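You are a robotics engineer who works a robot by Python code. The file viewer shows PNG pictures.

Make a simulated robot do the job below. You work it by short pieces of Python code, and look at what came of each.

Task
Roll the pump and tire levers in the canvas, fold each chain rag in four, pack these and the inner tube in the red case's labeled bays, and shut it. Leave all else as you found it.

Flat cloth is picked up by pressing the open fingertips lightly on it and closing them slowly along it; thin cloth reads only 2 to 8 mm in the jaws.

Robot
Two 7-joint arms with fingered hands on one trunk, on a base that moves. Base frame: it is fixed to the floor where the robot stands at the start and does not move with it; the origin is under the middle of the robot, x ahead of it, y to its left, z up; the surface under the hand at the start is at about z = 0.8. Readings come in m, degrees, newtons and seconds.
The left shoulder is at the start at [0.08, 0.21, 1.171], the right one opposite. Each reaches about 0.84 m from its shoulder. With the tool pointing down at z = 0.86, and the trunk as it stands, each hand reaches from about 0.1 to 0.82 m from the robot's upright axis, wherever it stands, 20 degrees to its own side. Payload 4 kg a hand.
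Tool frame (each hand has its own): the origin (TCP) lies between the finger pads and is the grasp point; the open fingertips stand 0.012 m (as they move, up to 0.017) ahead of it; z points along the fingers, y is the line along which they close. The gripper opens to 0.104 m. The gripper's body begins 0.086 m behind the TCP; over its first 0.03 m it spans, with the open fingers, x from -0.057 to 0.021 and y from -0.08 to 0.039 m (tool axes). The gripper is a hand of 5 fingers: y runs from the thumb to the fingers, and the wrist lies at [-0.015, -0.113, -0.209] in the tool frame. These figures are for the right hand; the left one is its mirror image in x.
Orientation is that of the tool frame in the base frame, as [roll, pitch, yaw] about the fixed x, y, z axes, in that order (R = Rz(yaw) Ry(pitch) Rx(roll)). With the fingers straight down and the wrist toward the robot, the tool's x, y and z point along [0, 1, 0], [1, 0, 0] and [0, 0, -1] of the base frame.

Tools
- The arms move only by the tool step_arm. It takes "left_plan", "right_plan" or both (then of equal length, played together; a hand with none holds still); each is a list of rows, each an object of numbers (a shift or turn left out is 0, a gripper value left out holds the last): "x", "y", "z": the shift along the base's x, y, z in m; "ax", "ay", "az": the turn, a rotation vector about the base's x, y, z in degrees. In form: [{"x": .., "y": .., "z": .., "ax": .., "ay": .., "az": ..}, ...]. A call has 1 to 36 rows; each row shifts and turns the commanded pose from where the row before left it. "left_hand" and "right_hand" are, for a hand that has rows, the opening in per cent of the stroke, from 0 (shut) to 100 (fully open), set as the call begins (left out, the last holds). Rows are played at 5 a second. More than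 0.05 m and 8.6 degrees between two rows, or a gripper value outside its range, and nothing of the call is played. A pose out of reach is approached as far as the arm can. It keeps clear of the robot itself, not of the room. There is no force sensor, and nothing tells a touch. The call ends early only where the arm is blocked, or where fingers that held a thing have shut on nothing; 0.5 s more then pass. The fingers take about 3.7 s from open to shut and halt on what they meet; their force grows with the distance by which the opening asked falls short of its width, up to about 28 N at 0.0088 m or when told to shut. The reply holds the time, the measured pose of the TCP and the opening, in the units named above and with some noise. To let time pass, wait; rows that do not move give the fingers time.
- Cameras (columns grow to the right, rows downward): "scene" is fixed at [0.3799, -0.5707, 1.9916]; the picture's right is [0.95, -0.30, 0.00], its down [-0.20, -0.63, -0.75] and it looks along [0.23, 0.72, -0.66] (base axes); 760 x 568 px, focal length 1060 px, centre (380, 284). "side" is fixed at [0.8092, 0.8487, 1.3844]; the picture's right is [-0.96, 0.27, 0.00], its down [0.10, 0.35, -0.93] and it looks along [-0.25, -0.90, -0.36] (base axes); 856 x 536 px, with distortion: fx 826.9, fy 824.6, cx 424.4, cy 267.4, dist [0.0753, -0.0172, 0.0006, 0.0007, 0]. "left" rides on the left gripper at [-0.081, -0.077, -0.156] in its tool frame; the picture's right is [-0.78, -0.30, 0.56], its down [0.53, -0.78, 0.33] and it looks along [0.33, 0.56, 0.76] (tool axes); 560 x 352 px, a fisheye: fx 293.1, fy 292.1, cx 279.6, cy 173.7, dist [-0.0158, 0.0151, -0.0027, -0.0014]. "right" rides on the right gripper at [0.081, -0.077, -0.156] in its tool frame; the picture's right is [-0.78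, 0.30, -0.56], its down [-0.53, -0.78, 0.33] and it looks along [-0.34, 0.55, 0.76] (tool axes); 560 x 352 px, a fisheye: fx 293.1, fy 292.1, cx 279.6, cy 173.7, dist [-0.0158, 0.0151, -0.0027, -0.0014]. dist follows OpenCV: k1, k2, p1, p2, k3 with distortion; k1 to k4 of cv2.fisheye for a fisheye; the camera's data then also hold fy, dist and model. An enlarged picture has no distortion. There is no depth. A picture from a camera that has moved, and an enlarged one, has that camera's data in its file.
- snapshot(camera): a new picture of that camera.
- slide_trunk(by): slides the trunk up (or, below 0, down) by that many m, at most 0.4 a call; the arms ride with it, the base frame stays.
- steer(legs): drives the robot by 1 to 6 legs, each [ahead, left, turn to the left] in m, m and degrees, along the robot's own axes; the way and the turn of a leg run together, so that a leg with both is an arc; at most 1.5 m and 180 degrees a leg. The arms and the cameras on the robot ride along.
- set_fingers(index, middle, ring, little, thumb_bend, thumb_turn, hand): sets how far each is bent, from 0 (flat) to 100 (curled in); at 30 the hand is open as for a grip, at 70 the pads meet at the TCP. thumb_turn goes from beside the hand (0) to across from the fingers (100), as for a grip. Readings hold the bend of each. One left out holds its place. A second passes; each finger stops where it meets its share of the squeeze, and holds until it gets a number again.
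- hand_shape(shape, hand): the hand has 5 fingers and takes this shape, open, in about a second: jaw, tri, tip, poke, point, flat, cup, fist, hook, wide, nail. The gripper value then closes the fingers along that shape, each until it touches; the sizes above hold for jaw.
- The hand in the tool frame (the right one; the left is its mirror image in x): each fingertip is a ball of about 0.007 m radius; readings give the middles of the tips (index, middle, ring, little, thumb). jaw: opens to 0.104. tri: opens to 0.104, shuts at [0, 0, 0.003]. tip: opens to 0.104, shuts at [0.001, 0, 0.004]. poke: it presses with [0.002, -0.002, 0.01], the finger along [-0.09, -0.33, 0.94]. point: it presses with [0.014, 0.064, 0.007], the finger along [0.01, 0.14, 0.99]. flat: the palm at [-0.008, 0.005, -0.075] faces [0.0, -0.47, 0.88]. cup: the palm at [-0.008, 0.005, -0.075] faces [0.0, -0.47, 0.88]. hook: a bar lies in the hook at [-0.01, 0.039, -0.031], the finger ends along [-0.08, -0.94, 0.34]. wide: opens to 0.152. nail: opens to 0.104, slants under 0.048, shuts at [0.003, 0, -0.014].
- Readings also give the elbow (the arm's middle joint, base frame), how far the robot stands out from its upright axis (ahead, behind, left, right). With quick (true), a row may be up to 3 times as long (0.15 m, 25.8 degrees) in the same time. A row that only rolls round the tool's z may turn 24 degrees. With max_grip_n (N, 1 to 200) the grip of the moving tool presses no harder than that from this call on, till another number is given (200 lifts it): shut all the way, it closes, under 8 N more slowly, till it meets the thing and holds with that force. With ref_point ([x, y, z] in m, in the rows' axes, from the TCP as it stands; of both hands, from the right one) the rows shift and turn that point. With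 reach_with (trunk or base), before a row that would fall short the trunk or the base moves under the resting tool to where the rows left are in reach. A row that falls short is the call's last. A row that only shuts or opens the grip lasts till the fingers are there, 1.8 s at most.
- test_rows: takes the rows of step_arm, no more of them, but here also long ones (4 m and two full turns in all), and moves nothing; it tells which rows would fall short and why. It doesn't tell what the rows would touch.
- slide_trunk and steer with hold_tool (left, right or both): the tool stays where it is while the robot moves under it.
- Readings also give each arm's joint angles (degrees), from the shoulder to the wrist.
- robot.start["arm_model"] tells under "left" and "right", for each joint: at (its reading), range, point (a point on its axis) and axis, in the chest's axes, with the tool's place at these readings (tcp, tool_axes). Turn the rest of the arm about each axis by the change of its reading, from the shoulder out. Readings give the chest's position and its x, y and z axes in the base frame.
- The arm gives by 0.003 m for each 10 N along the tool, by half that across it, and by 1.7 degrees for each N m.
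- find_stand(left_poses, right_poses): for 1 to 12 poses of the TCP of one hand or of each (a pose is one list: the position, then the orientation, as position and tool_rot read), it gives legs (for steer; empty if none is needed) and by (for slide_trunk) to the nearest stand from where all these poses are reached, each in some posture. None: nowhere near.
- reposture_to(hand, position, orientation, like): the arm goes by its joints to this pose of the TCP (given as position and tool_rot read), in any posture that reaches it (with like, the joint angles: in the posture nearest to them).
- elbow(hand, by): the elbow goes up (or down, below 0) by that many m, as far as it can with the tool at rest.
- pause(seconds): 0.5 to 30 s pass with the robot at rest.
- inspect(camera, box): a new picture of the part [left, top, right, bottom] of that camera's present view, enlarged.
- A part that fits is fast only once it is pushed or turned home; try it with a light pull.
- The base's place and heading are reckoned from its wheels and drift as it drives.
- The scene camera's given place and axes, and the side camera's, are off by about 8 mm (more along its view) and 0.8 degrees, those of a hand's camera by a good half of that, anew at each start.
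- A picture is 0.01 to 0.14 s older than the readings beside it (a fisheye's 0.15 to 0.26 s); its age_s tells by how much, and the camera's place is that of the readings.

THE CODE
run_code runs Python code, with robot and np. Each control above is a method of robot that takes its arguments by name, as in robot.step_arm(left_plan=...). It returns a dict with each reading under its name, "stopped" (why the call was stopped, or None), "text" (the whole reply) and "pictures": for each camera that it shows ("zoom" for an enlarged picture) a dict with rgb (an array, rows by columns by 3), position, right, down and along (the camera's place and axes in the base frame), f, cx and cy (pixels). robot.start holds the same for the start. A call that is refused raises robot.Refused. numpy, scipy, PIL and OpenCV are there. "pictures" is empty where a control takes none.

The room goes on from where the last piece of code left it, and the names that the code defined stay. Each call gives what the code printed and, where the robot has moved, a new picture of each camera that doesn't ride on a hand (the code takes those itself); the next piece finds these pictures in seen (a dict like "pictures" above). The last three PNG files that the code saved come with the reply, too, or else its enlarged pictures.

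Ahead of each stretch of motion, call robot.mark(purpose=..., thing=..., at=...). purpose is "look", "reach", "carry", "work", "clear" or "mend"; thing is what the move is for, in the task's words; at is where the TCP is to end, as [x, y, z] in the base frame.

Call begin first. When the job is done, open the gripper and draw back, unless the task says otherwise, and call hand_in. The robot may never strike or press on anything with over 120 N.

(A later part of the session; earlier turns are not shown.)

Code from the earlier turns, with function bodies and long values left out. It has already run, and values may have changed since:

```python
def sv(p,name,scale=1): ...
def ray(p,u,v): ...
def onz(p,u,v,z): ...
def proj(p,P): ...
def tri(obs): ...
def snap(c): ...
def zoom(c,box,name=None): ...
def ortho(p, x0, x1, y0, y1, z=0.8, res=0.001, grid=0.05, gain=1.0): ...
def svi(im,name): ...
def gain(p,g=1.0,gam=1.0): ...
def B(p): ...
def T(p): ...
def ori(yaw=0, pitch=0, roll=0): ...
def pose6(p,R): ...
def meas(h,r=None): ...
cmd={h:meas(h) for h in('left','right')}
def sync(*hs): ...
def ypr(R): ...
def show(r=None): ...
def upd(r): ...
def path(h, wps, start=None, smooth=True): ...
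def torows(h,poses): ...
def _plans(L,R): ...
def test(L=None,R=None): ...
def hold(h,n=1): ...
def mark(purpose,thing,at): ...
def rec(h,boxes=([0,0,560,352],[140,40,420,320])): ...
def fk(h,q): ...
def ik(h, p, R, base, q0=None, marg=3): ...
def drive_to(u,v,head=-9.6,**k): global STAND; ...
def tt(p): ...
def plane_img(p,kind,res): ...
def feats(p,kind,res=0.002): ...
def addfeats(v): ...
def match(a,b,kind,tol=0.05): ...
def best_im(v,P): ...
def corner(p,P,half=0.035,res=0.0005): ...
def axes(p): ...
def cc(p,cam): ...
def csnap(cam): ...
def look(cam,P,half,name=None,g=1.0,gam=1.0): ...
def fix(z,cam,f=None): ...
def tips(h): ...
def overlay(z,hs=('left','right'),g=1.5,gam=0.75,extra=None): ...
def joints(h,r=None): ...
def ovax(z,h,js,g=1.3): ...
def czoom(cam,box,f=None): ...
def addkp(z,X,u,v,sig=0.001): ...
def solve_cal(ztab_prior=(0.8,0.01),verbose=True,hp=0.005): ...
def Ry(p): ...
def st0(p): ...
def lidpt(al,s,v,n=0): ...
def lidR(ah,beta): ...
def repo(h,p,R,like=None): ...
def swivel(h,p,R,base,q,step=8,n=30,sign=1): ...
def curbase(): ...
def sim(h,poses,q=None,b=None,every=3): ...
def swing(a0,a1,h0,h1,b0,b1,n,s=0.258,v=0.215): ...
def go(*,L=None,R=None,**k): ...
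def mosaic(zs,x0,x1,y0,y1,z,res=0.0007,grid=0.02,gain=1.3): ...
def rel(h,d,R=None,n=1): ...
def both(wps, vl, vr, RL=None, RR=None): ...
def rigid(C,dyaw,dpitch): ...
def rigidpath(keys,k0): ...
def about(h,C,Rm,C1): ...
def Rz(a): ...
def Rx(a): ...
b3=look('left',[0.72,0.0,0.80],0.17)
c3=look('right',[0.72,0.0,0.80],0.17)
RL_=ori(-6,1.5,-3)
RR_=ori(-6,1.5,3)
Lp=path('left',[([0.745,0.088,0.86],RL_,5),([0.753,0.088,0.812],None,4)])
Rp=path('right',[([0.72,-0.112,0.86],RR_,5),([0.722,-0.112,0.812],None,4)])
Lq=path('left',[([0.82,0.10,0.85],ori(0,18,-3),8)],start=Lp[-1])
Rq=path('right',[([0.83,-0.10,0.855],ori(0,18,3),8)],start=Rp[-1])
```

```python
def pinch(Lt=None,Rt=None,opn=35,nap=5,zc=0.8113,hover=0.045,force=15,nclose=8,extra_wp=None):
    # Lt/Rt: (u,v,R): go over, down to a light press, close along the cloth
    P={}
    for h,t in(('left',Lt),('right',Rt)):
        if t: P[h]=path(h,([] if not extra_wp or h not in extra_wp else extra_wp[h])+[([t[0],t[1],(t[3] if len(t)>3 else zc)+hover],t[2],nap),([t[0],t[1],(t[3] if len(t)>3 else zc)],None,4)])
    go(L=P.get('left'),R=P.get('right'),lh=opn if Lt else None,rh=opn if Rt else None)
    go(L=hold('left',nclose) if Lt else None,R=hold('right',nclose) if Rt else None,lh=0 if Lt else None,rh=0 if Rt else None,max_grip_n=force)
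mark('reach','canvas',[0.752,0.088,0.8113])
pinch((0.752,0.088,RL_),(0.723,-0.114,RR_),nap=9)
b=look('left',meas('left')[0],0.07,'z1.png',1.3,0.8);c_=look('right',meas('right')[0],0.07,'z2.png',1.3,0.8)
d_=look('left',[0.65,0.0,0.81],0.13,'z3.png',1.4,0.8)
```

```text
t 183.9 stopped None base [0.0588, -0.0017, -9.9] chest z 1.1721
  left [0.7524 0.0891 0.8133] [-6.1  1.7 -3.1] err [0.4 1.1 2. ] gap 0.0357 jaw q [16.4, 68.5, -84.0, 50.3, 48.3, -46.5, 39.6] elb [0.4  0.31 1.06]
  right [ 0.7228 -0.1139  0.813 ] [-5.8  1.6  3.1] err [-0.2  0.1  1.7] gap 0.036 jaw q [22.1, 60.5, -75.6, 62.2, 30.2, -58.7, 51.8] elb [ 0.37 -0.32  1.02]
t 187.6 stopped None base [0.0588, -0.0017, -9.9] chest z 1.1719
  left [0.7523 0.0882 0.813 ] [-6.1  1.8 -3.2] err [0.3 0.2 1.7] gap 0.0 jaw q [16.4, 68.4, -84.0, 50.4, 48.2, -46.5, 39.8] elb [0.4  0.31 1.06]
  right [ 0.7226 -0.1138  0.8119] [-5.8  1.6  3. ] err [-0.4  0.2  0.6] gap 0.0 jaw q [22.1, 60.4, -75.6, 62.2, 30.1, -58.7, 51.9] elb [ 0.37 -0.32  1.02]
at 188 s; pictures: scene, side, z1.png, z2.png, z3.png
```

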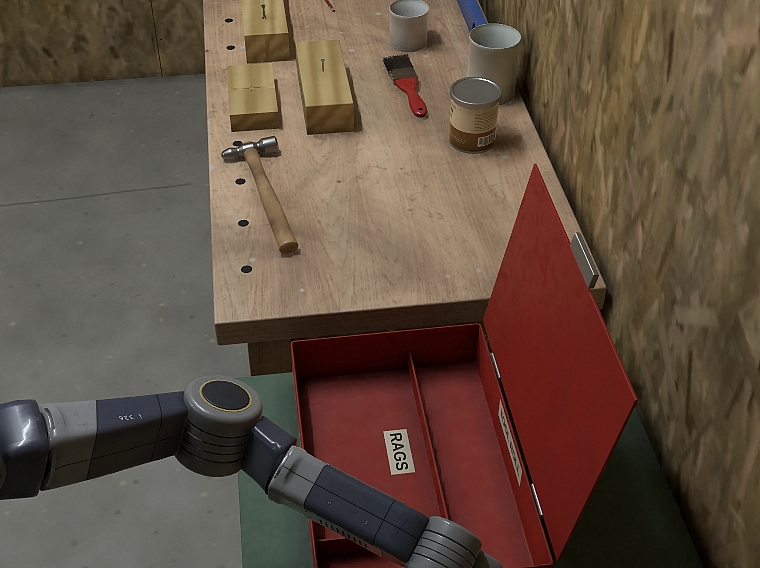

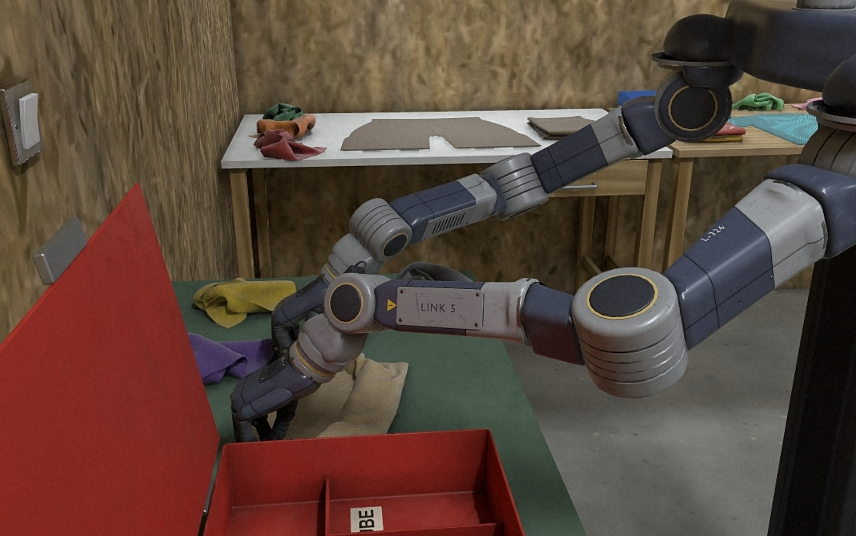

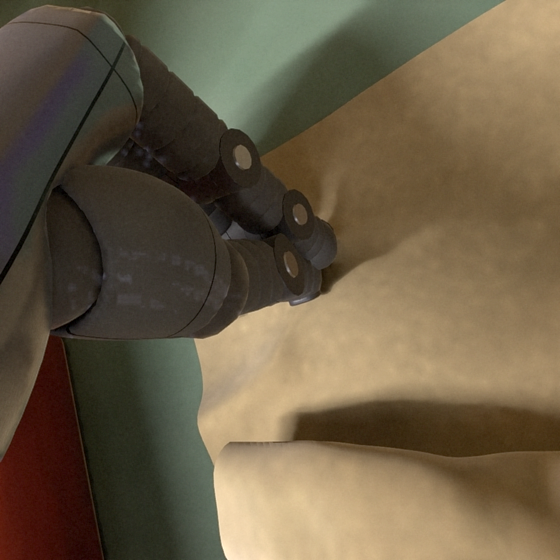

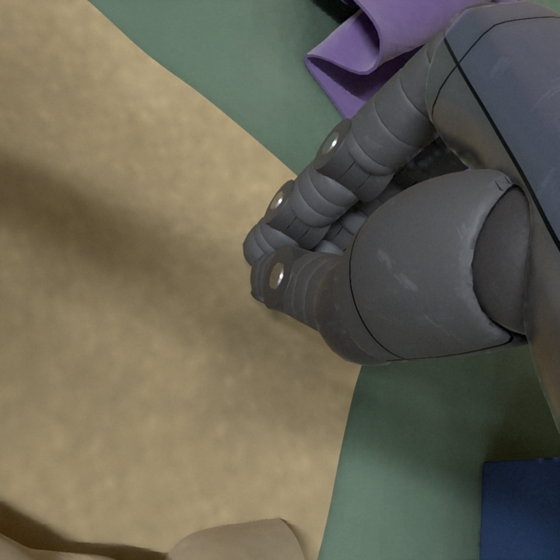

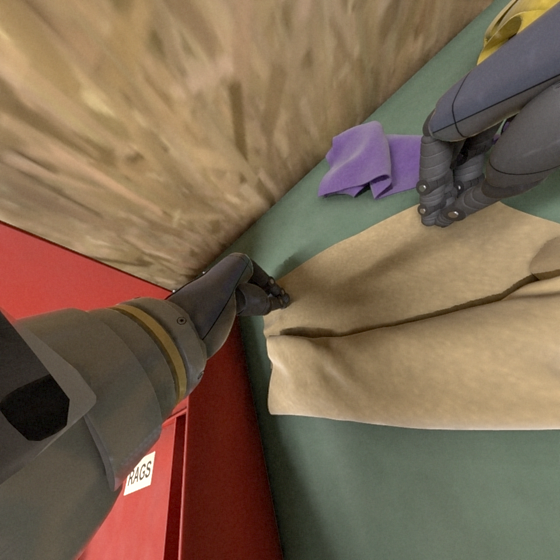

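```python
b3=look('left',[0.72,0.0,0.80],0.17);c3=look('right',[0.72,0.0,0.80],0.17)
svi(mosaic([b3,c3],0.56,0.82,-0.22,0.22,0.801,res=0.0006),'z3.png');print(tips('left'),tips('right'))
b=look('left',meas('right')[0],0.05,'z1.png',1.5,0.8);c_=look('right',meas('left')[0],0.05,'z2.png',1.5,0.8)
```

```text
[[0.7504 0.0793 0.8101]
 [0.7525 0.0992 0.8091]
 [0.7558 0.1156 0.8119]
 [0.7569 0.1313 0.8223]
 [0.7485 0.088  0.8093]] [[ 0.7283 -0.1114  0.8086]
 [ 0.723  -0.1244  0.8088]
 [ 0.7194 -0.1394  0.8099]
 [ 0.7197 -0.1577  0.8216]
 [ 0.7203 -0.1154  0.8094]]
at 188 s; pictures: z3.png, z1.png, z2.png
```

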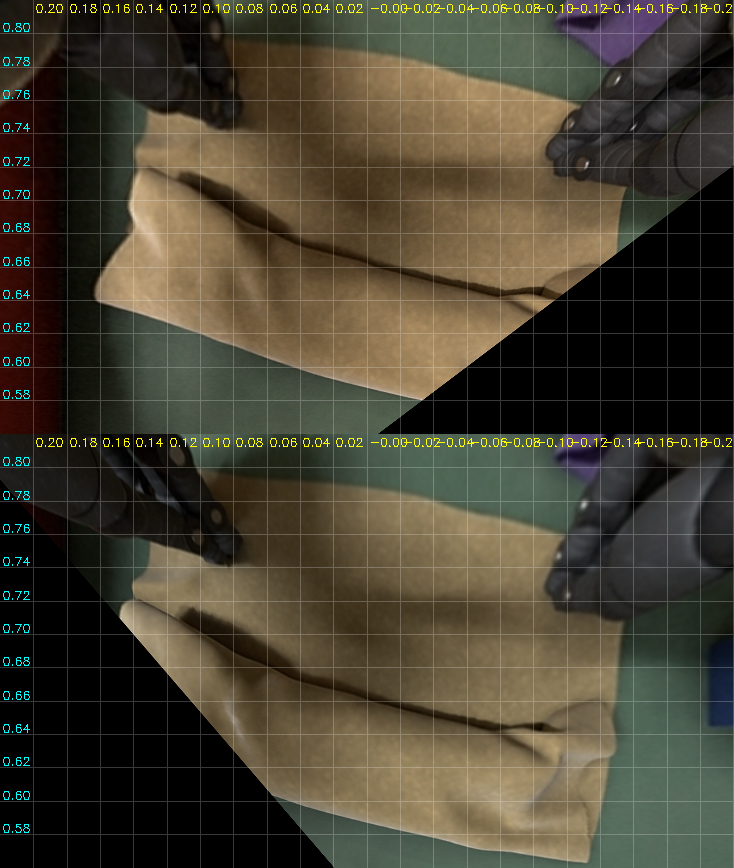

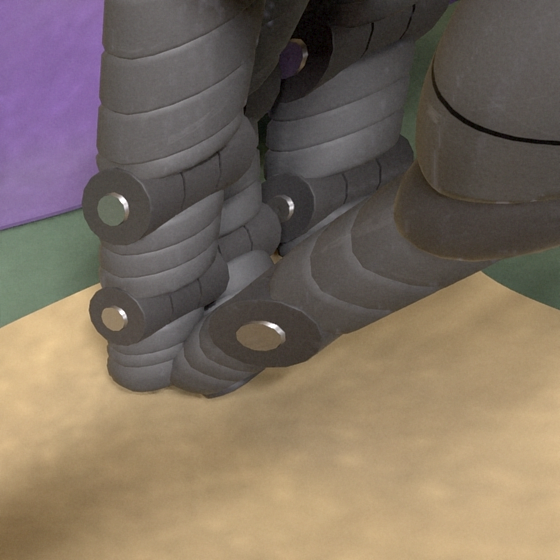

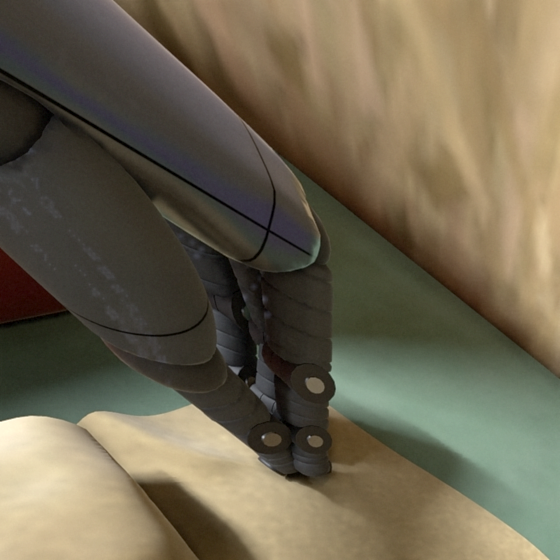

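```python
mark('mend','canvas',[0.755,0.088,0.811])
go(L=rel('left',[0,0,0.008],n=2),R=rel('right',[0,0,0.008],n=2),lh=6,rh=6,quiet=True)
go(L=path('left',[([0.756,0.088,0.82],ori(-6,0,-3),7)]),R=path('right',[([0.717,-0.114,0.82],ori(-8,0,3),7)]),lh=48,rh=52,quiet=True)
go(L=path('left',[([0.756,0.088,0.8108],None,3)]),R=path('right',[([0.717,-0.114,0.8108],None,3)]));print(tips('left'),tips('right'))
go(L=hold('left',14),R=hold('right',14),lh=0,rh=0,max_grip_n=7.5);print(tips('left'),tips('right'))
b=look('left',meas('right')[0],0.05,'z1.png',1.5,0.8);c_=look('right',meas('left')[0],0.05,'z2.png',1.5,0.8)
b3=look('left',[0.72,0.0,0.80],0.17);c3=look('right',[0.72,0.0,0.80],0.17)
svi(mosaic([b3,c3],0.56,0.82,-0.22,0.22,0.801,res=0.0006),'z3.png')
```

```text
t 191.5 stopped None base [0.0589, -0.0017, -9.9] chest z 1.172
  left [0.7571 0.0891 0.8128] [-6.   0.3 -3. ] err [1.1 1.1 2. ] gap 0.048 jaw q [14.6, 68.9, -82.5, 46.9, 50.7, -47.2, 36.5] elb [0.4  0.3  1.06]
  right [ 0.7182 -0.114   0.8125] [-7.9  0.4  3.2] err [ 1.2 -0.   1.7] gap 0.0542 jaw q [21.7, 60.2, -74.7, 62.6, 29.7, -61.1, 53.4] elb [ 0.37 -0.32  1.02]
[[0.7882 0.0801 0.809 ]
 [0.7912 0.0967 0.8086]
 [0.7927 0.1136 0.8118]
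 [0.7959 0.1283 0.8227]
 [0.7244 0.0919 0.8088]] [[ 0.7526 -0.1133  0.8091]
 [ 0.75   -0.1291  0.8076]
 [ 0.7494 -0.146   0.8104]
 [ 0.7475 -0.1624  0.8226]
 [ 0.6827 -0.1091  0.809 ]]
t 196.8 stopped None base [0.0588, -0.0017, -9.9] chest z 1.1719
  left [0.7564 0.0884 0.8126] [-6.   0.  -3.2] err [0.4 0.4 1.8] gap 0.0 jaw q [14.3, 69.0, -82.3, 46.6, 51.2, -47.4, 36.1] elb [0.4  0.3  1.06]
  right [ 0.7171 -0.1132  0.8122] [-7.8  0.1  3.2] err [0.1 0.8 1.4] gap 0.0 jaw q [21.6, 60.2, -74.6, 62.4, 30.1, -61.2, 53.2] elb [ 0.37 -0.32  1.02]
[[0.7587 0.0807 0.8082]
 [0.7593 0.0994 0.8084]
 [0.7588 0.1163 0.8101]
 [0.7626 0.1315 0.8225]
 [0.7478 0.0889 0.8101]] [[ 0.722  -0.1077  0.8085]
 [ 0.7192 -0.1244  0.8091]
 [ 0.713  -0.1396  0.8092]
 [ 0.7138 -0.1563  0.8229]
 [ 0.7094 -0.1119  0.8088]]
at 198 s; pictures: scene, side, z1.png, z2.png, z3.png
```

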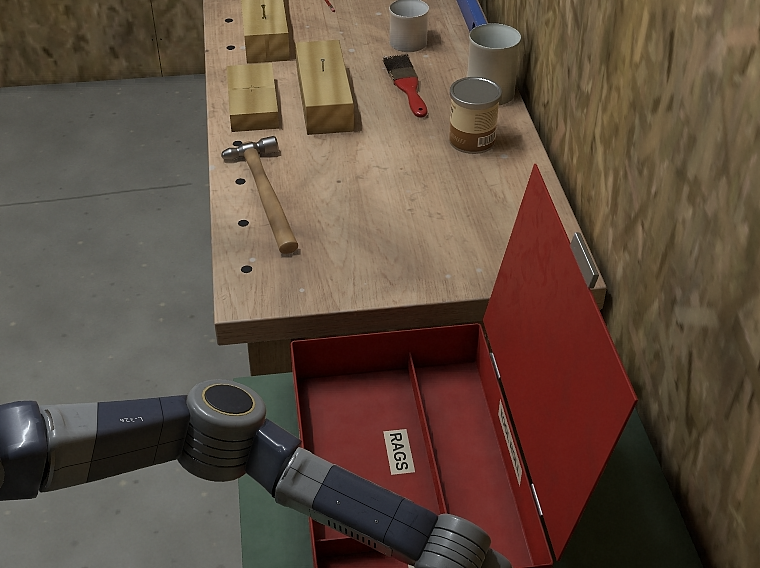

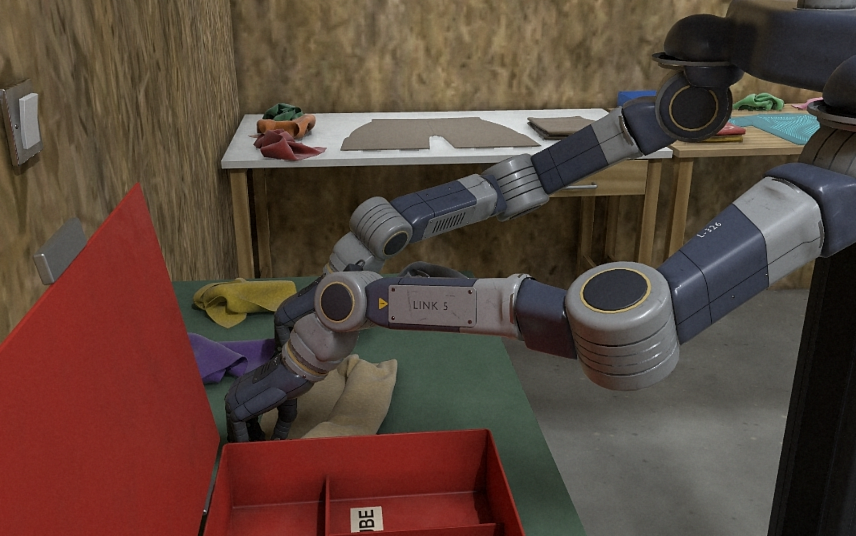

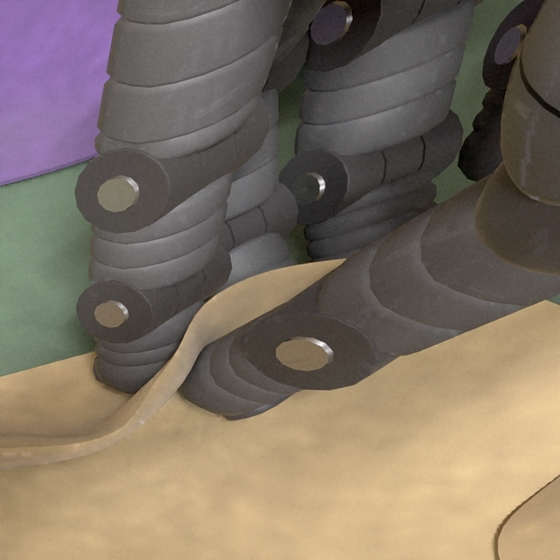

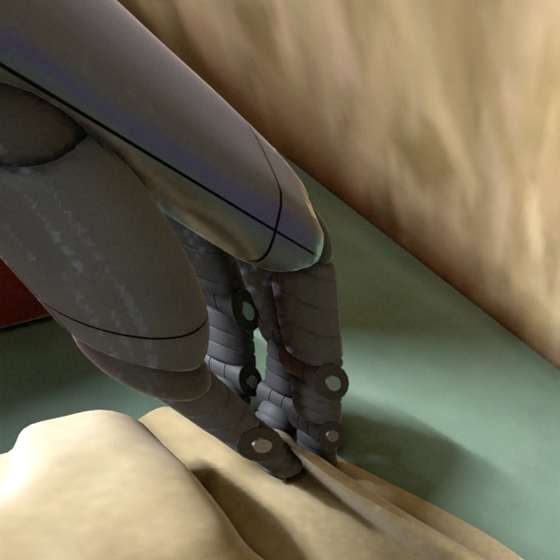

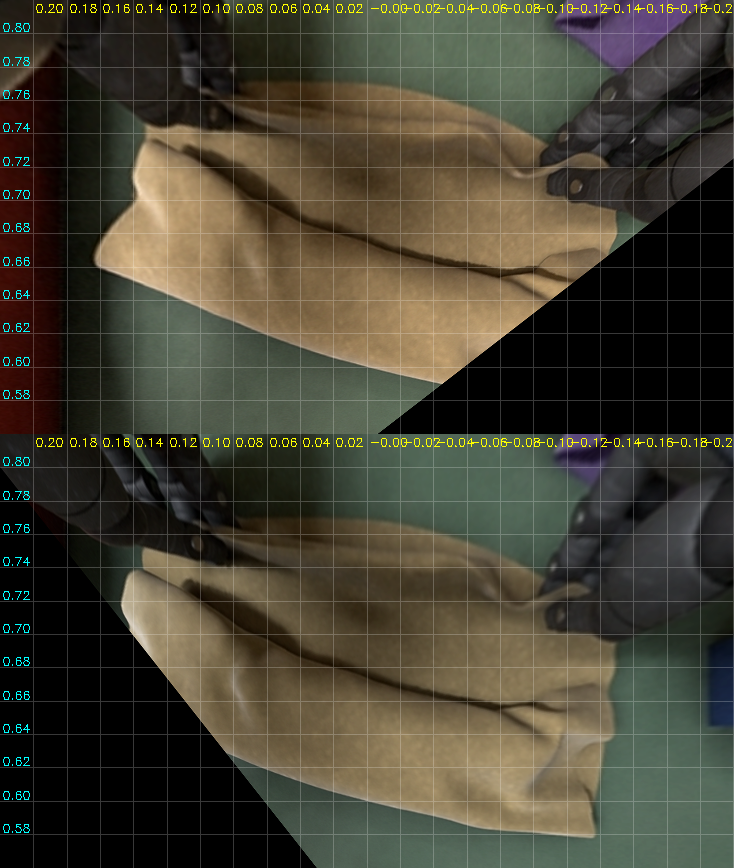

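```python
mark('mend','canvas',[0.786,0.088,0.813])
go(L=path('left',[([0.786,0.085,0.8135],ori(-6,-3,-3),10)]),R=path('right',[([0.747,-0.117,0.8135],ori(-8,-3,3),10)]),lh=50,rh=52,quiet=True)
mark('reach','canvas roll',[0.64,0.11,0.815])
go(L=path('left',[([0.786,0.085,0.835],None,2),([0.66,0.10,0.885],ori(-15,0,-4),6)]),R=path('right',[([0.747,-0.117,0.835],None,2),([0.61,-0.10,0.885],ori(-8,0,4),6)]))
b3=look('left',[0.68,0.0,0.80],0.19,'z1.png',1.3,0.8);c3=look('right',[0.68,0.0,0.80],0.19,'z2.png',1.3,0.8)
svi(mosaic([b3,c3],0.55,0.84,-0.22,0.22,0.81,res=0.0006),'z3.png')
```

```text
t 203.2 stopped None base [0.0588, -0.0017, -9.9] chest z 1.1733
  left [0.6599 0.1007 0.8859] [-15.    0.1  -3.9] err [-0.1  0.7  0.9] gap 0.0524 jaw q [33.8, 71.0, -84.2, 81.8, 52.0, -59.7, 37.5] elb [0.36 0.39 1.07]
  right [ 0.6097 -0.0999  0.8851] [-8.   0.1  3.9] err [-0.3  0.1  0.1] gap 0.0539 jaw q [33.2, 59.1, -78.0, 95.7, 28.2, -82.5, 63.1] elb [ 0.34 -0.36  1.02]
at 203 s; pictures: scene, side, z1.png, z2.png, z3.png
```

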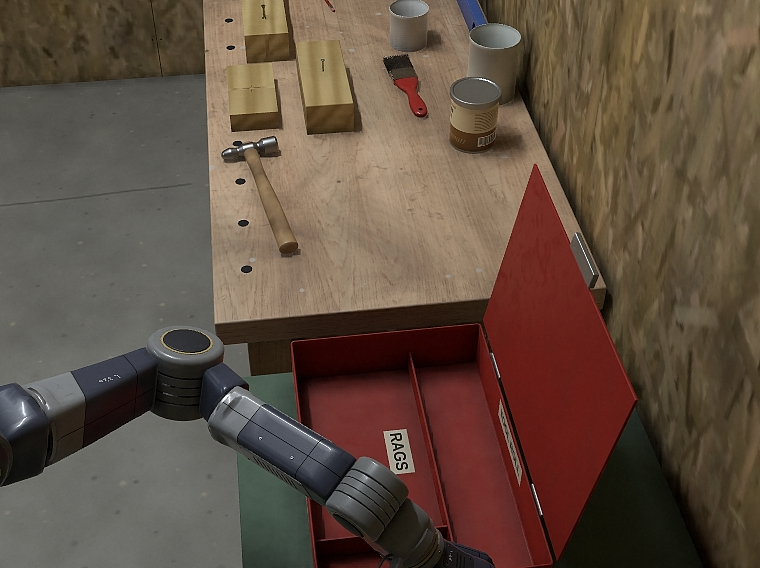

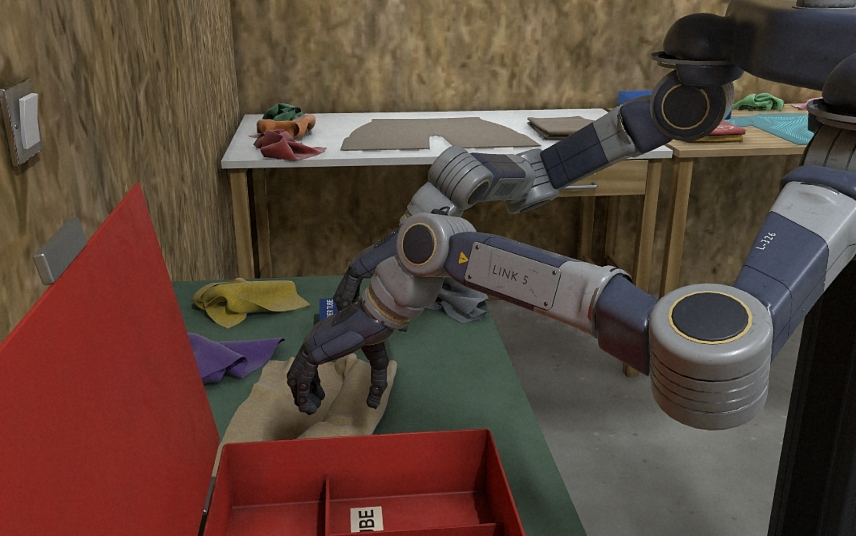

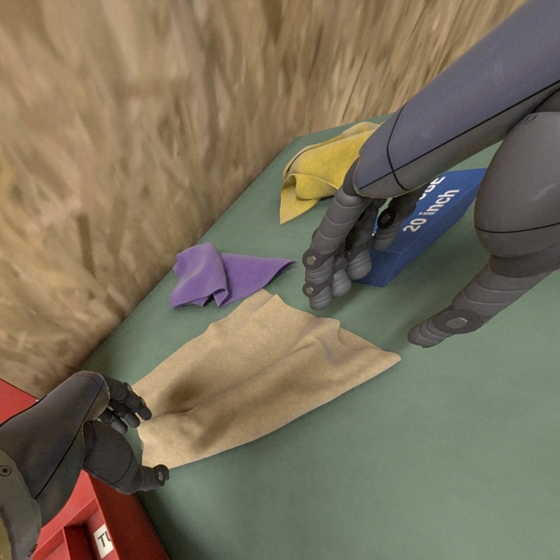

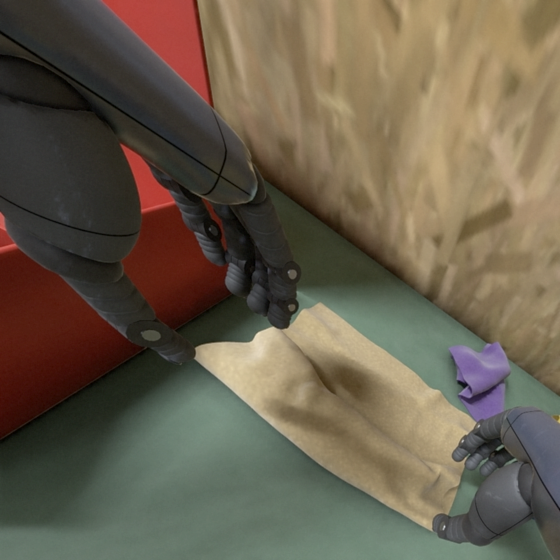

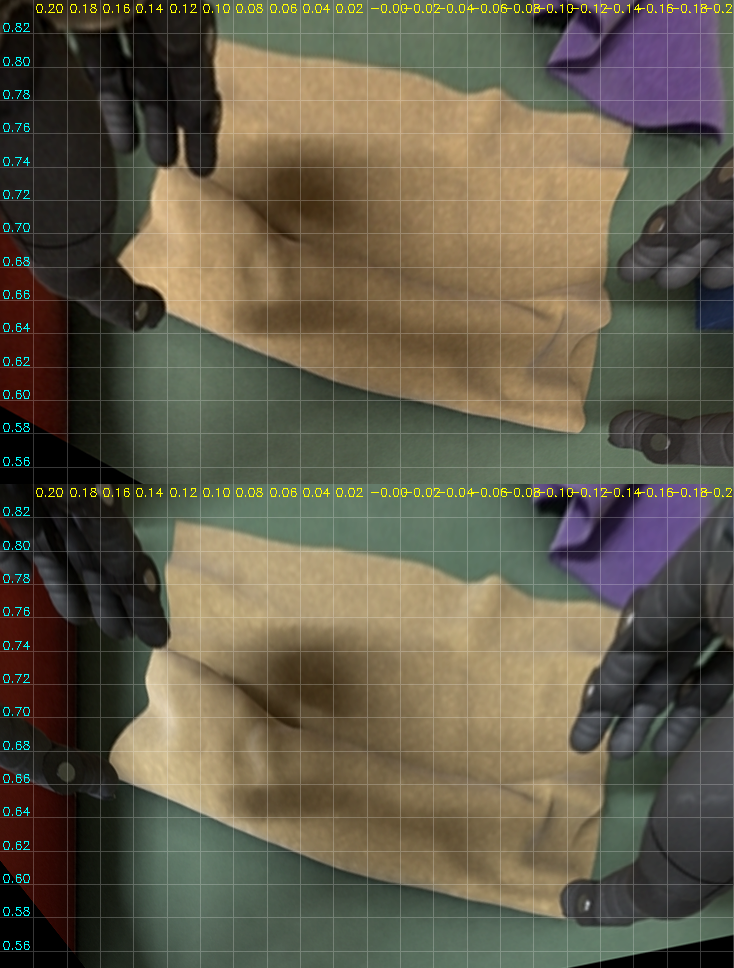

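```python
show()
import inspect as _ins
p1=look('scene',[0.70,0.0,0.81],0.22,name='a.png')
p2=look('side',[0.70,0.0,0.81],0.22,name='b.png')
s=csnap('scene')
svi(s['rgb'],'c.png')
```

```text
t 203.2 stopped None base [0.0588, -0.0017, -9.9] chest z 1.1733
  left [0.6599 0.1007 0.8859] [-15.    0.1  -3.9] err [-0.1  0.7  0.9] gap 0.0524 jaw q [33.8, 71.0, -84.2, 81.8, 52.0, -59.7, 37.5] elb [0.36 0.39 1.07]
  right [ 0.6097 -0.0999  0.8851] [-8.   0.1  3.9] err [-0.3  0.1  0.1] gap 0.0539 jaw q [33.2, 59.1, -78.0, 95.7, 28.2, -82.5, 63.1] elb [ 0.34 -0.36  1.02]
at 203 s; pictures: a.png, b.png, c.png
```

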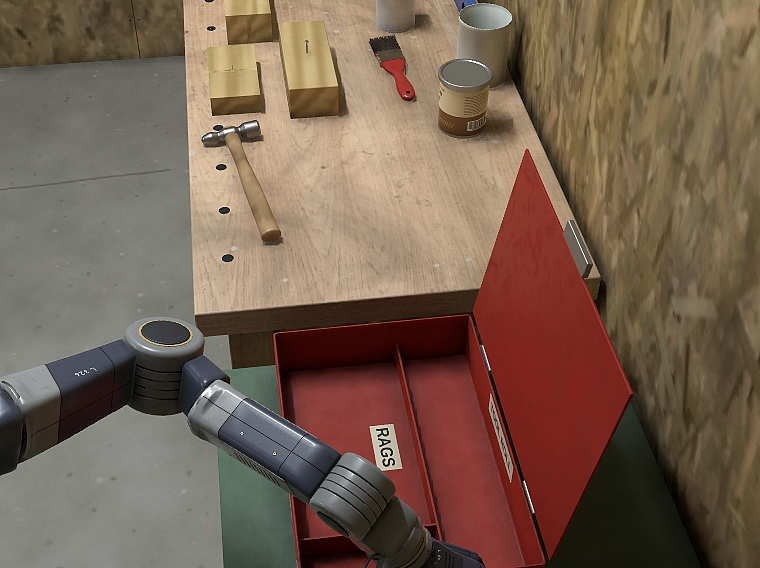

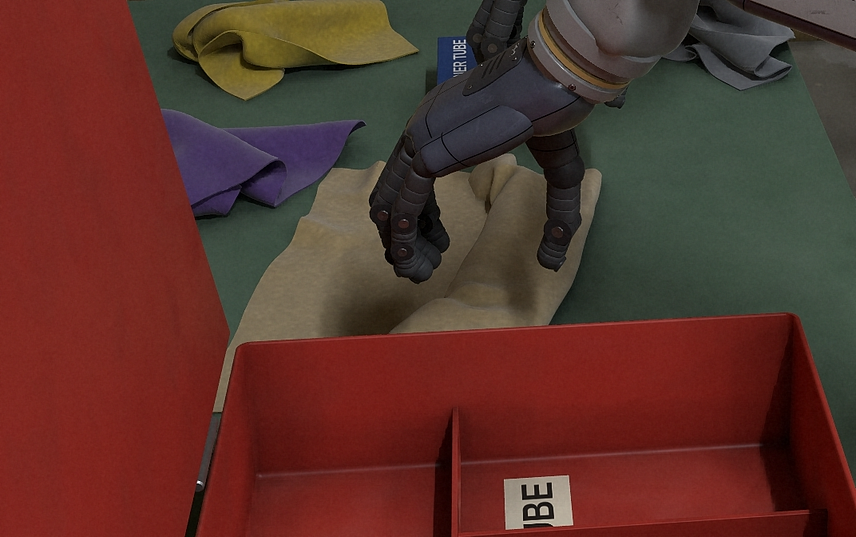

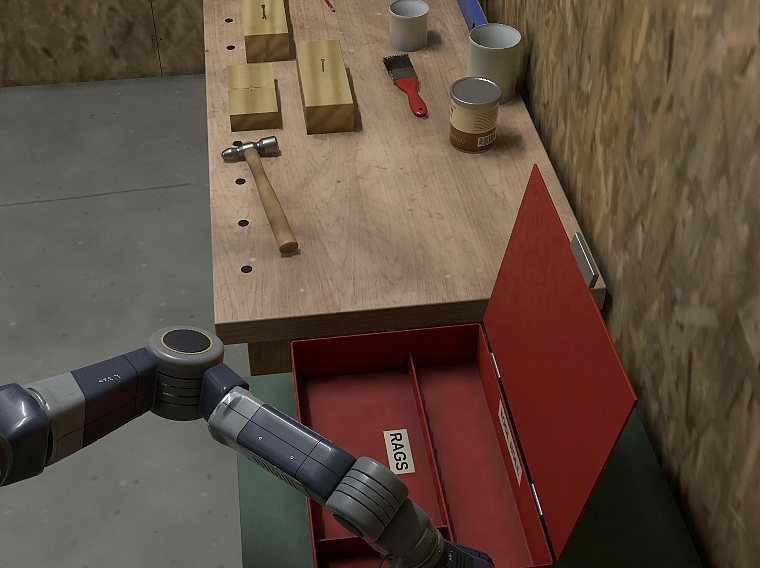

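```python
l=csnap('left'); r=csnap('right'); sd=csnap('side')
from PIL import Image
im=np.vstack([l['rgb'],r['rgb']])
im=np.clip(im*1.4,0,255).astype(np.uint8)
import cv2
svi(cv2.resize(im,None,fx=1.7,fy=1.7,interpolation=cv2.INTER_CUBIC),'a.png')
svi(sd['rgb'],'b.png')
o1=ortho(l,0.5,0.9,-0.22,0.2,z=0.805,res=0.0008,grid=0.05,gain=1.4)
o2=ortho(r,0.5,0.9,-0.22,0.2,z=0.805,res=0.0008,grid=0.05,gain=1.4)
print(type(o1))
svi(np.hstack([np.array(o1),np.array(o2)]),'c.png')
```

```text
<class 'numpy.ndarray'>
at 203 s; pictures: a.png, b.png, c.png
```

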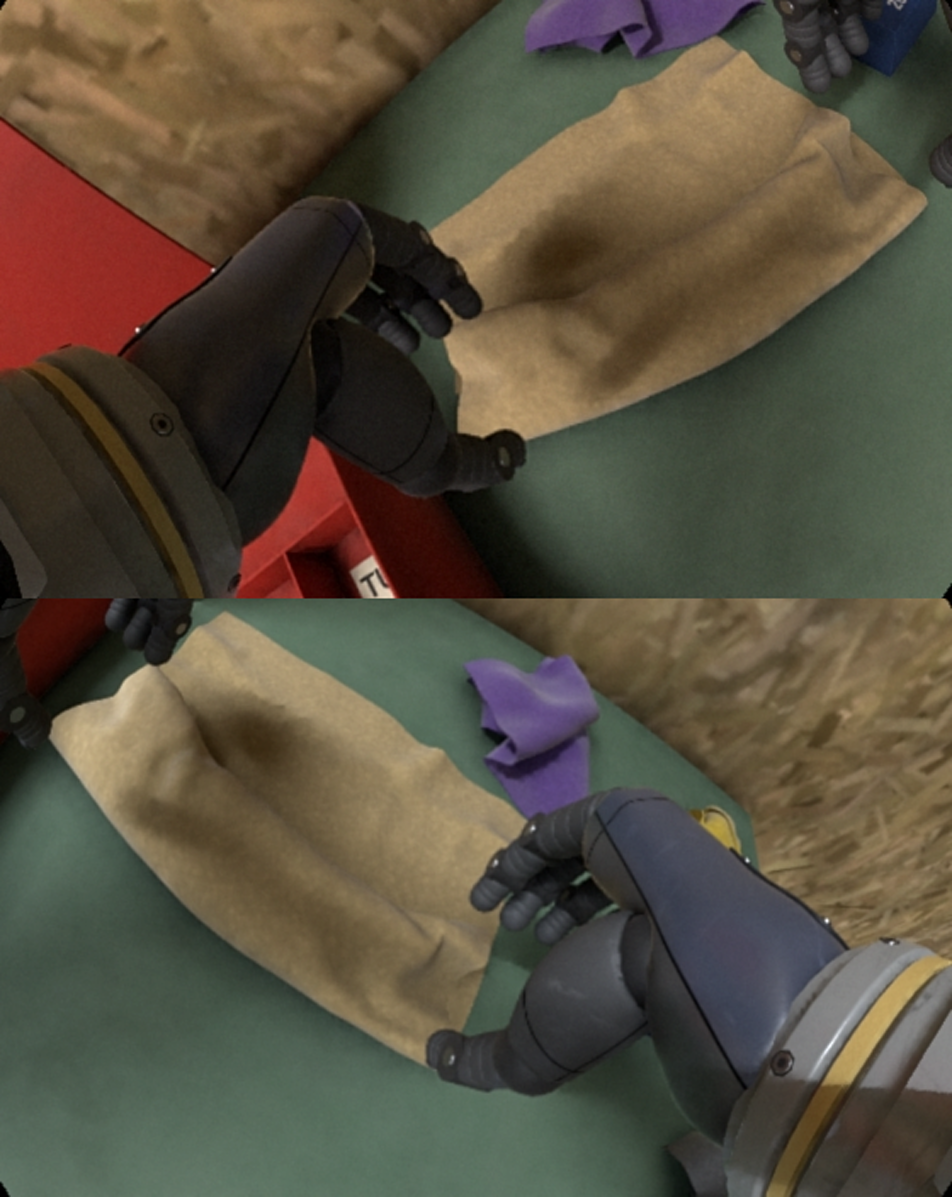

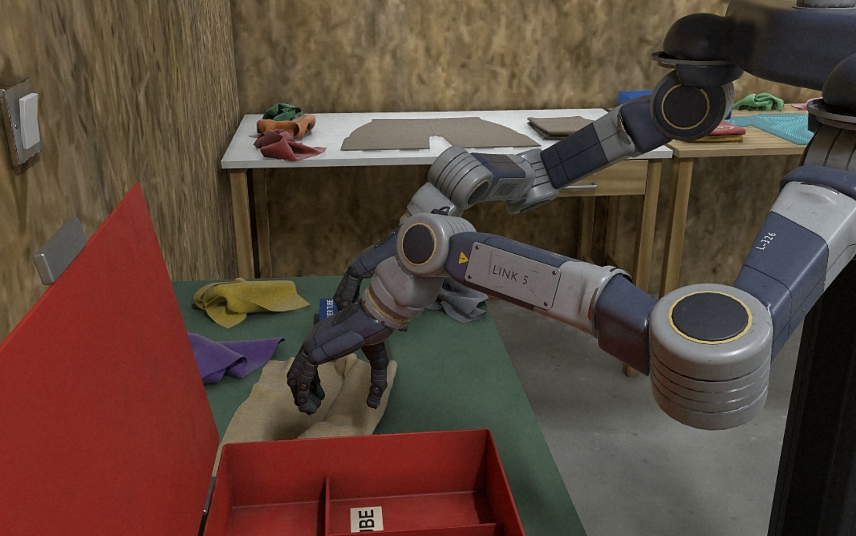

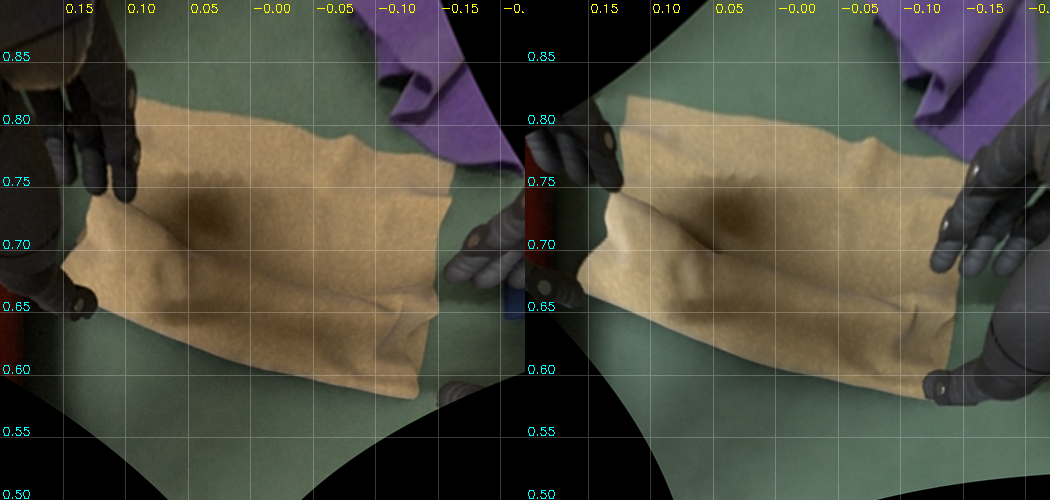

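```python
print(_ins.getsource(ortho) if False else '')
def rawortho(p,u0,u1,v0,v1,z,res):
    us=np.arange(u1,u0,-res); vs=np.arange(v1,v0,-res)
    U,V=np.meshgrid(us,vs,indexing='ij')
    P=np.stack([U.ravel(),V.ravel(),np.full(U.size,z)],1)
    q=proj(p,P)
    return U,V,q
try:
    U,V,q=rawortho(l,0.55,0.85,-0.18,0.18,0.805,0.002)
    print(np.shape(q))
except Exception as e:
    print('err',e)
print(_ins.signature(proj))
print(proj(l,[0.7,0.0,0.8]))
```

```text
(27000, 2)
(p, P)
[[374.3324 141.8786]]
at 203 s; pictures: none, as the robot has not moved
```

```python
def rawortho(p,u0,u1,v0,v1,z,res):
    us=np.arange(u1,u0,-res); vs=np.arange(v1,v0,-res)
    U,V=np.meshgrid(us,vs,indexing='ij')
    P=np.stack([U.ravel(),V.ravel(),np.full(U.size,z)],1)
    q=proj(p,P).reshape(U.shape+(2,)).astype(np.float32)
    return cv2.remap(p['rgb'],q[...,0],q[...,1],cv2.INTER_LINEAR,borderValue=(0,0,0))
def sweep(pa,pb,u0,u1,v0,v1,zs,res=0.001,win=15):
    sc=[]
    for z in zs:
        a=rawortho(pa,u0,u1,v0,v1,z,res).astype(np.float32).mean(2)
        b=rawortho(pb,u0,u1,v0,v1,z,res).astype(np.float32).mean(2)
        a=np.log(cv2.GaussianBlur(a,(0,0),1.0)+5);b=np.log(cv2.GaussianBlur(b,(0,0),1.0)+5)
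        a=a-cv2.GaussianBlur(a,(0,0),6);b=b-cv2.GaussianBlur(b,(0,0),6)
        g=lambda x:cv2.GaussianBlur(x,(0,0),win/3)
        sc.append(g(a*b)/np.sqrt(g(a*a)*g(b*b)+1e-9))
    sc=np.array(sc)
    return np.array(zs)[sc.argmax(0)],sc.max(0)
zs=np.arange(0.798,0.85,0.002)
H,Q=sweep(l,r,0.55,0.85,-0.18,0.18,zs,win=18)
def hshow(H,Q,u0,u1,v0,v1,res,name,zr=(0.798,0.85),thr=0.4,k=2.5):
    c=cv2.applyColorMap(np.clip((H-zr[0])/(zr[1]-zr[0])*255,0,255).astype(np.uint8),cv2.COLORMAP_JET)[...,::-1].copy()
    c[Q<thr]=60
    c=cv2.resize(c,None,fx=k,fy=k,interpolation=cv2.INTER_NEAREST)
    for u in np.arange(np.ceil(u0/0.05)*0.05,u1,0.05):
        y=int((u1-u)/res*k);cv2.line(c,(0,y),(c.shape[1],y),(255,255,255),1);cv2.putText(c,'%.2f'%u,(2,y-2),0,0.45,(255,255,255),1)
    for v in np.arange(np.ceil(v0/0.05)*0.05,v1,0.05):
        x=int((v1-v)/res*k);cv2.line(c,(x,0),(x,c.shape[0]),(255,255,255),1);cv2.putText(c,'%.2f'%v,(x+2,12),0,0.45,(255,255,255),1)
    svi(c,name)
hshow(H,Q,0.55,0.85,-0.18,0.18,0.001,'a.png')
for v in [0.14,0.12,0.10,0.08,0.05,0.0,-0.05,-0.08,-0.10,-0.12]:
    j=int((0.18-v)/0.001)
    print(v,[ (int(round((H[int((0.85-u)/0.001),j]-0.8)*1000)) if Q[int((0.85-u)/0.001),j]>0.5 else None) for u in np.arange(0.58,0.77,0.01)])
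svi(np.hstack([ortho(l,0.56,0.80,-0.16,0.18,z=0.82,res=0.0006,grid=0.02,gain=1.5),ortho(r,0.56,0.80,-0.16,0.18,z=0.82,res=0.0006,grid=0.02,gain=1.5)]),'b.png')
```

```text
0.14 [None, None, None, None, 0, -2, None, None, None, None, 18, 14, 12, 8, None, 38, 36, 36, None, None]
0.12 [None, None, 14, 26, 2, -2, None, None, None, None, 22, 16, 14, 20, 22, 26, 24, None, None, None]
0.1 [None, -2, -2, 4, 34, 34, 26, 18, 6, 28, 28, 28, 26, None, None, None, 26, 36, 32, None]
0.08 [0, -2, 48, 48, 48, 38, 26, 22, 28, 28, 26, 28, 24, 20, None, None, None, None, 6, 2]
0.05 [-2, 48, 46, 40, 32, 22, 20, 24, 28, 28, 42, 34, 24, 12, 14, 6, 0, -2, -2, 2]
0.0 [22, 0, -2, -2, -2, 24, 24, 26, 26, 30, 22, 0, -2, -2, 48, 46, 36, 20, 8, 2]
-0.05 [-2, -2, -2, 32, 28, 22, 28, 18, 14, 6, 0, 2, 6, 4, 0, 0, 6, 6, 2, -2]
-0.08 [-2, -2, -2, 24, 22, 32, 24, 6, 14, 6, 2, 2, 2, 2, 2, 4, 4, 4, 4, 4]
-0.1 [-2, -2, -2, 14, 18, 22, 32, 30, 22, 10, 0, 48, 2, 2, 4, 2, 2, 2, 2, 0]
-0.12 [None, None, None, -2, 10, 10, 24, 22, 4, -2, None, 48, 48, 44, None, 36, 28, 14, 4, -2]
at 203 s; pictures: a.png, b.png
```

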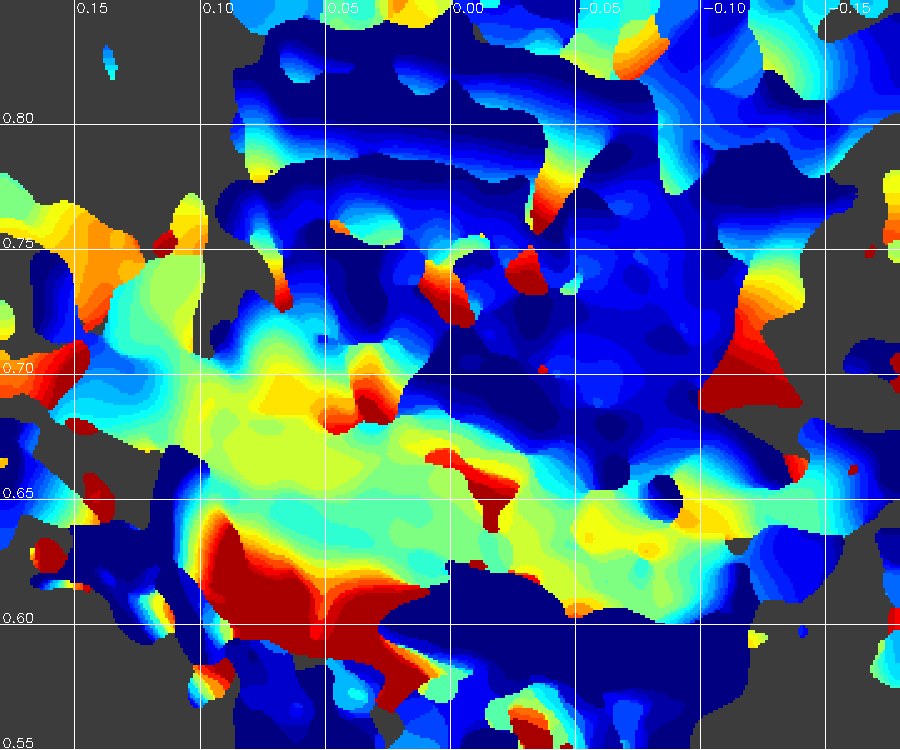

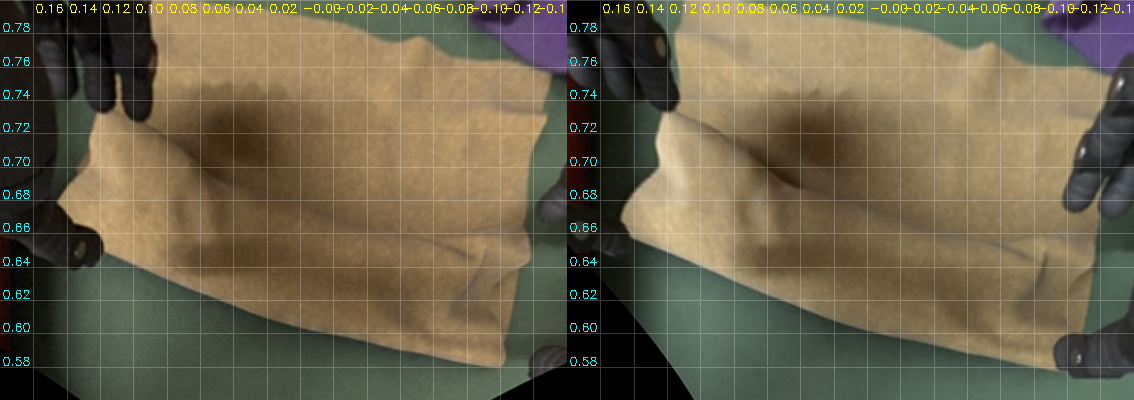

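```python
zl=look('left',[0.68,0.09,0.815],0.08,name='a.png',g=1.4)
zr=look('right',[0.68,0.09,0.815],0.08,name='b.png',g=1.4)
zs_=look('side',[0.66,0.0,0.815],0.10,name='c.png',g=1.6)
```

```text
at 203 s; pictures: a.png, b.png, c.png
```

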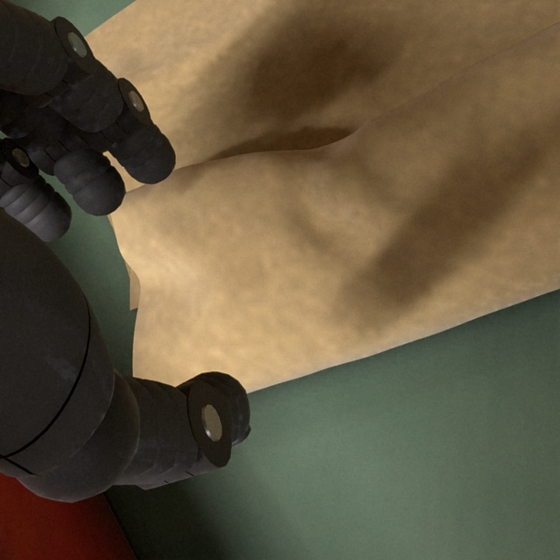

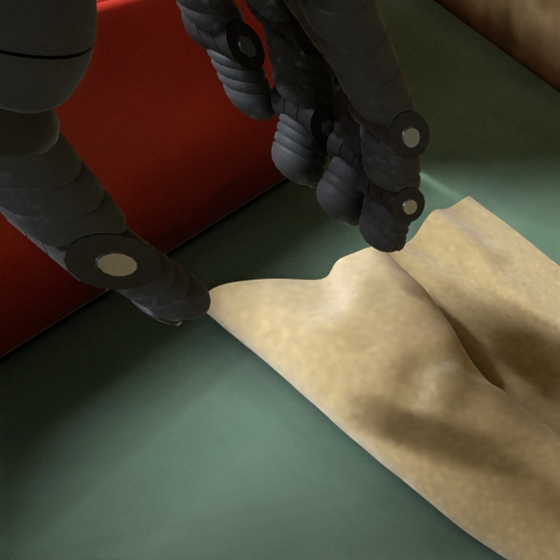

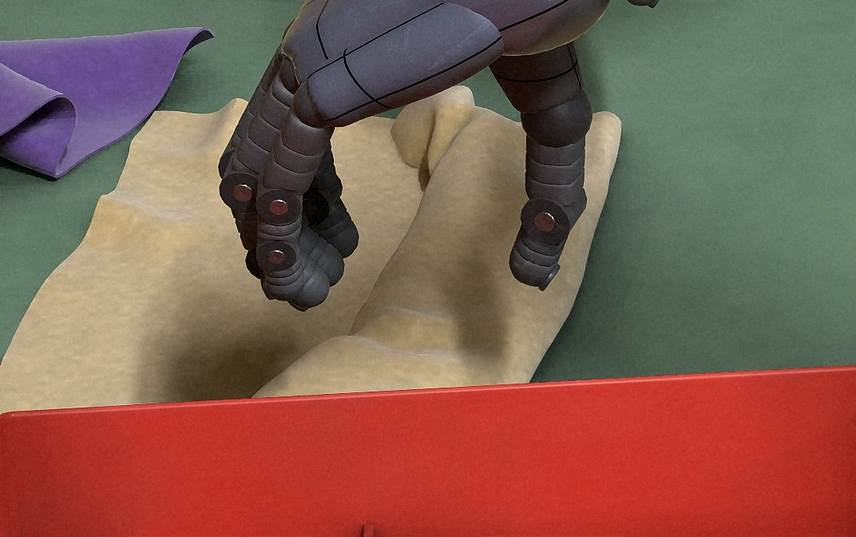

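```python
zl2=look('left',[0.63,-0.08,0.815],0.08,name='a.png',g=1.4)
zr2=look('right',[0.63,-0.08,0.815],0.08,name='b.png',g=1.4)
```

```text
at 203 s; pictures: a.png, b.png
```

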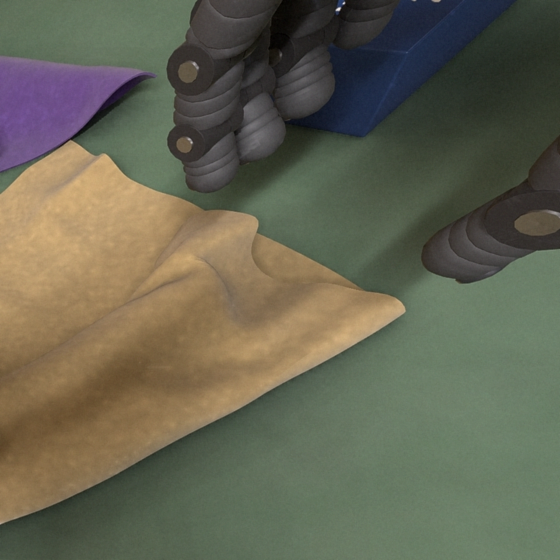

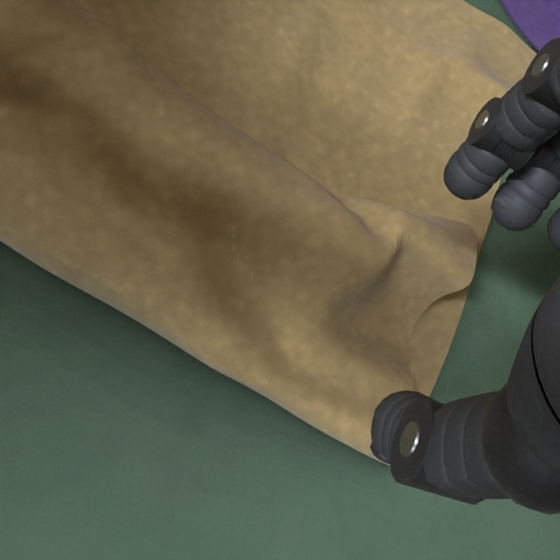

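```python
def sweep(pa,pb,u0,u1,v0,v1,zs,res=0.0006,win=14,hp=5):
    sc=[]
    for z in zs:
        a=rawortho(pa,u0,u1,v0,v1,z,res).astype(np.float32).mean(2)
        b=rawortho(pb,u0,u1,v0,v1,z,res).astype(np.float32).mean(2)
        a=np.log(cv2.GaussianBlur(a,(0,0),1.2)+5);b=np.log(cv2.GaussianBlur(b,(0,0),1.2)+5)
        a=a-cv2.GaussianBlur(a,(0,0),hp);b=b-cv2.GaussianBlur(b,(0,0),hp)
        a=np.clip(a,-0.02,0.02);b=np.clip(b,-0.02,0.02)
        g=lambda x:cv2.GaussianBlur(x,(0,0),win/2)
        sc.append(g(a*b)/np.sqrt(g(a*a)*g(b*b)+1e-12))
    sc=np.array(sc)
    return np.array(zs)[sc.argmax(0)],sc.max(0)
zs=np.arange(0.798,0.846,0.001)
H1,Q1=sweep(zl,zr,0.60,0.78,0.0,0.18,zs)
hshow(H1,Q1,0.60,0.78,0.0,0.18,0.0006,'a.png',zr=(0.8,0.84),thr=0.3)
H2,Q2=sweep(zl2,zr2,0.55,0.73,-0.17,0.01,zs)
hshow(H2,Q2,0.55,0.73,-0.17,0.01,0.0006,'b.png',zr=(0.8,0.84),thr=0.3)
```

```text
at 203 s; pictures: a.png, b.png
```

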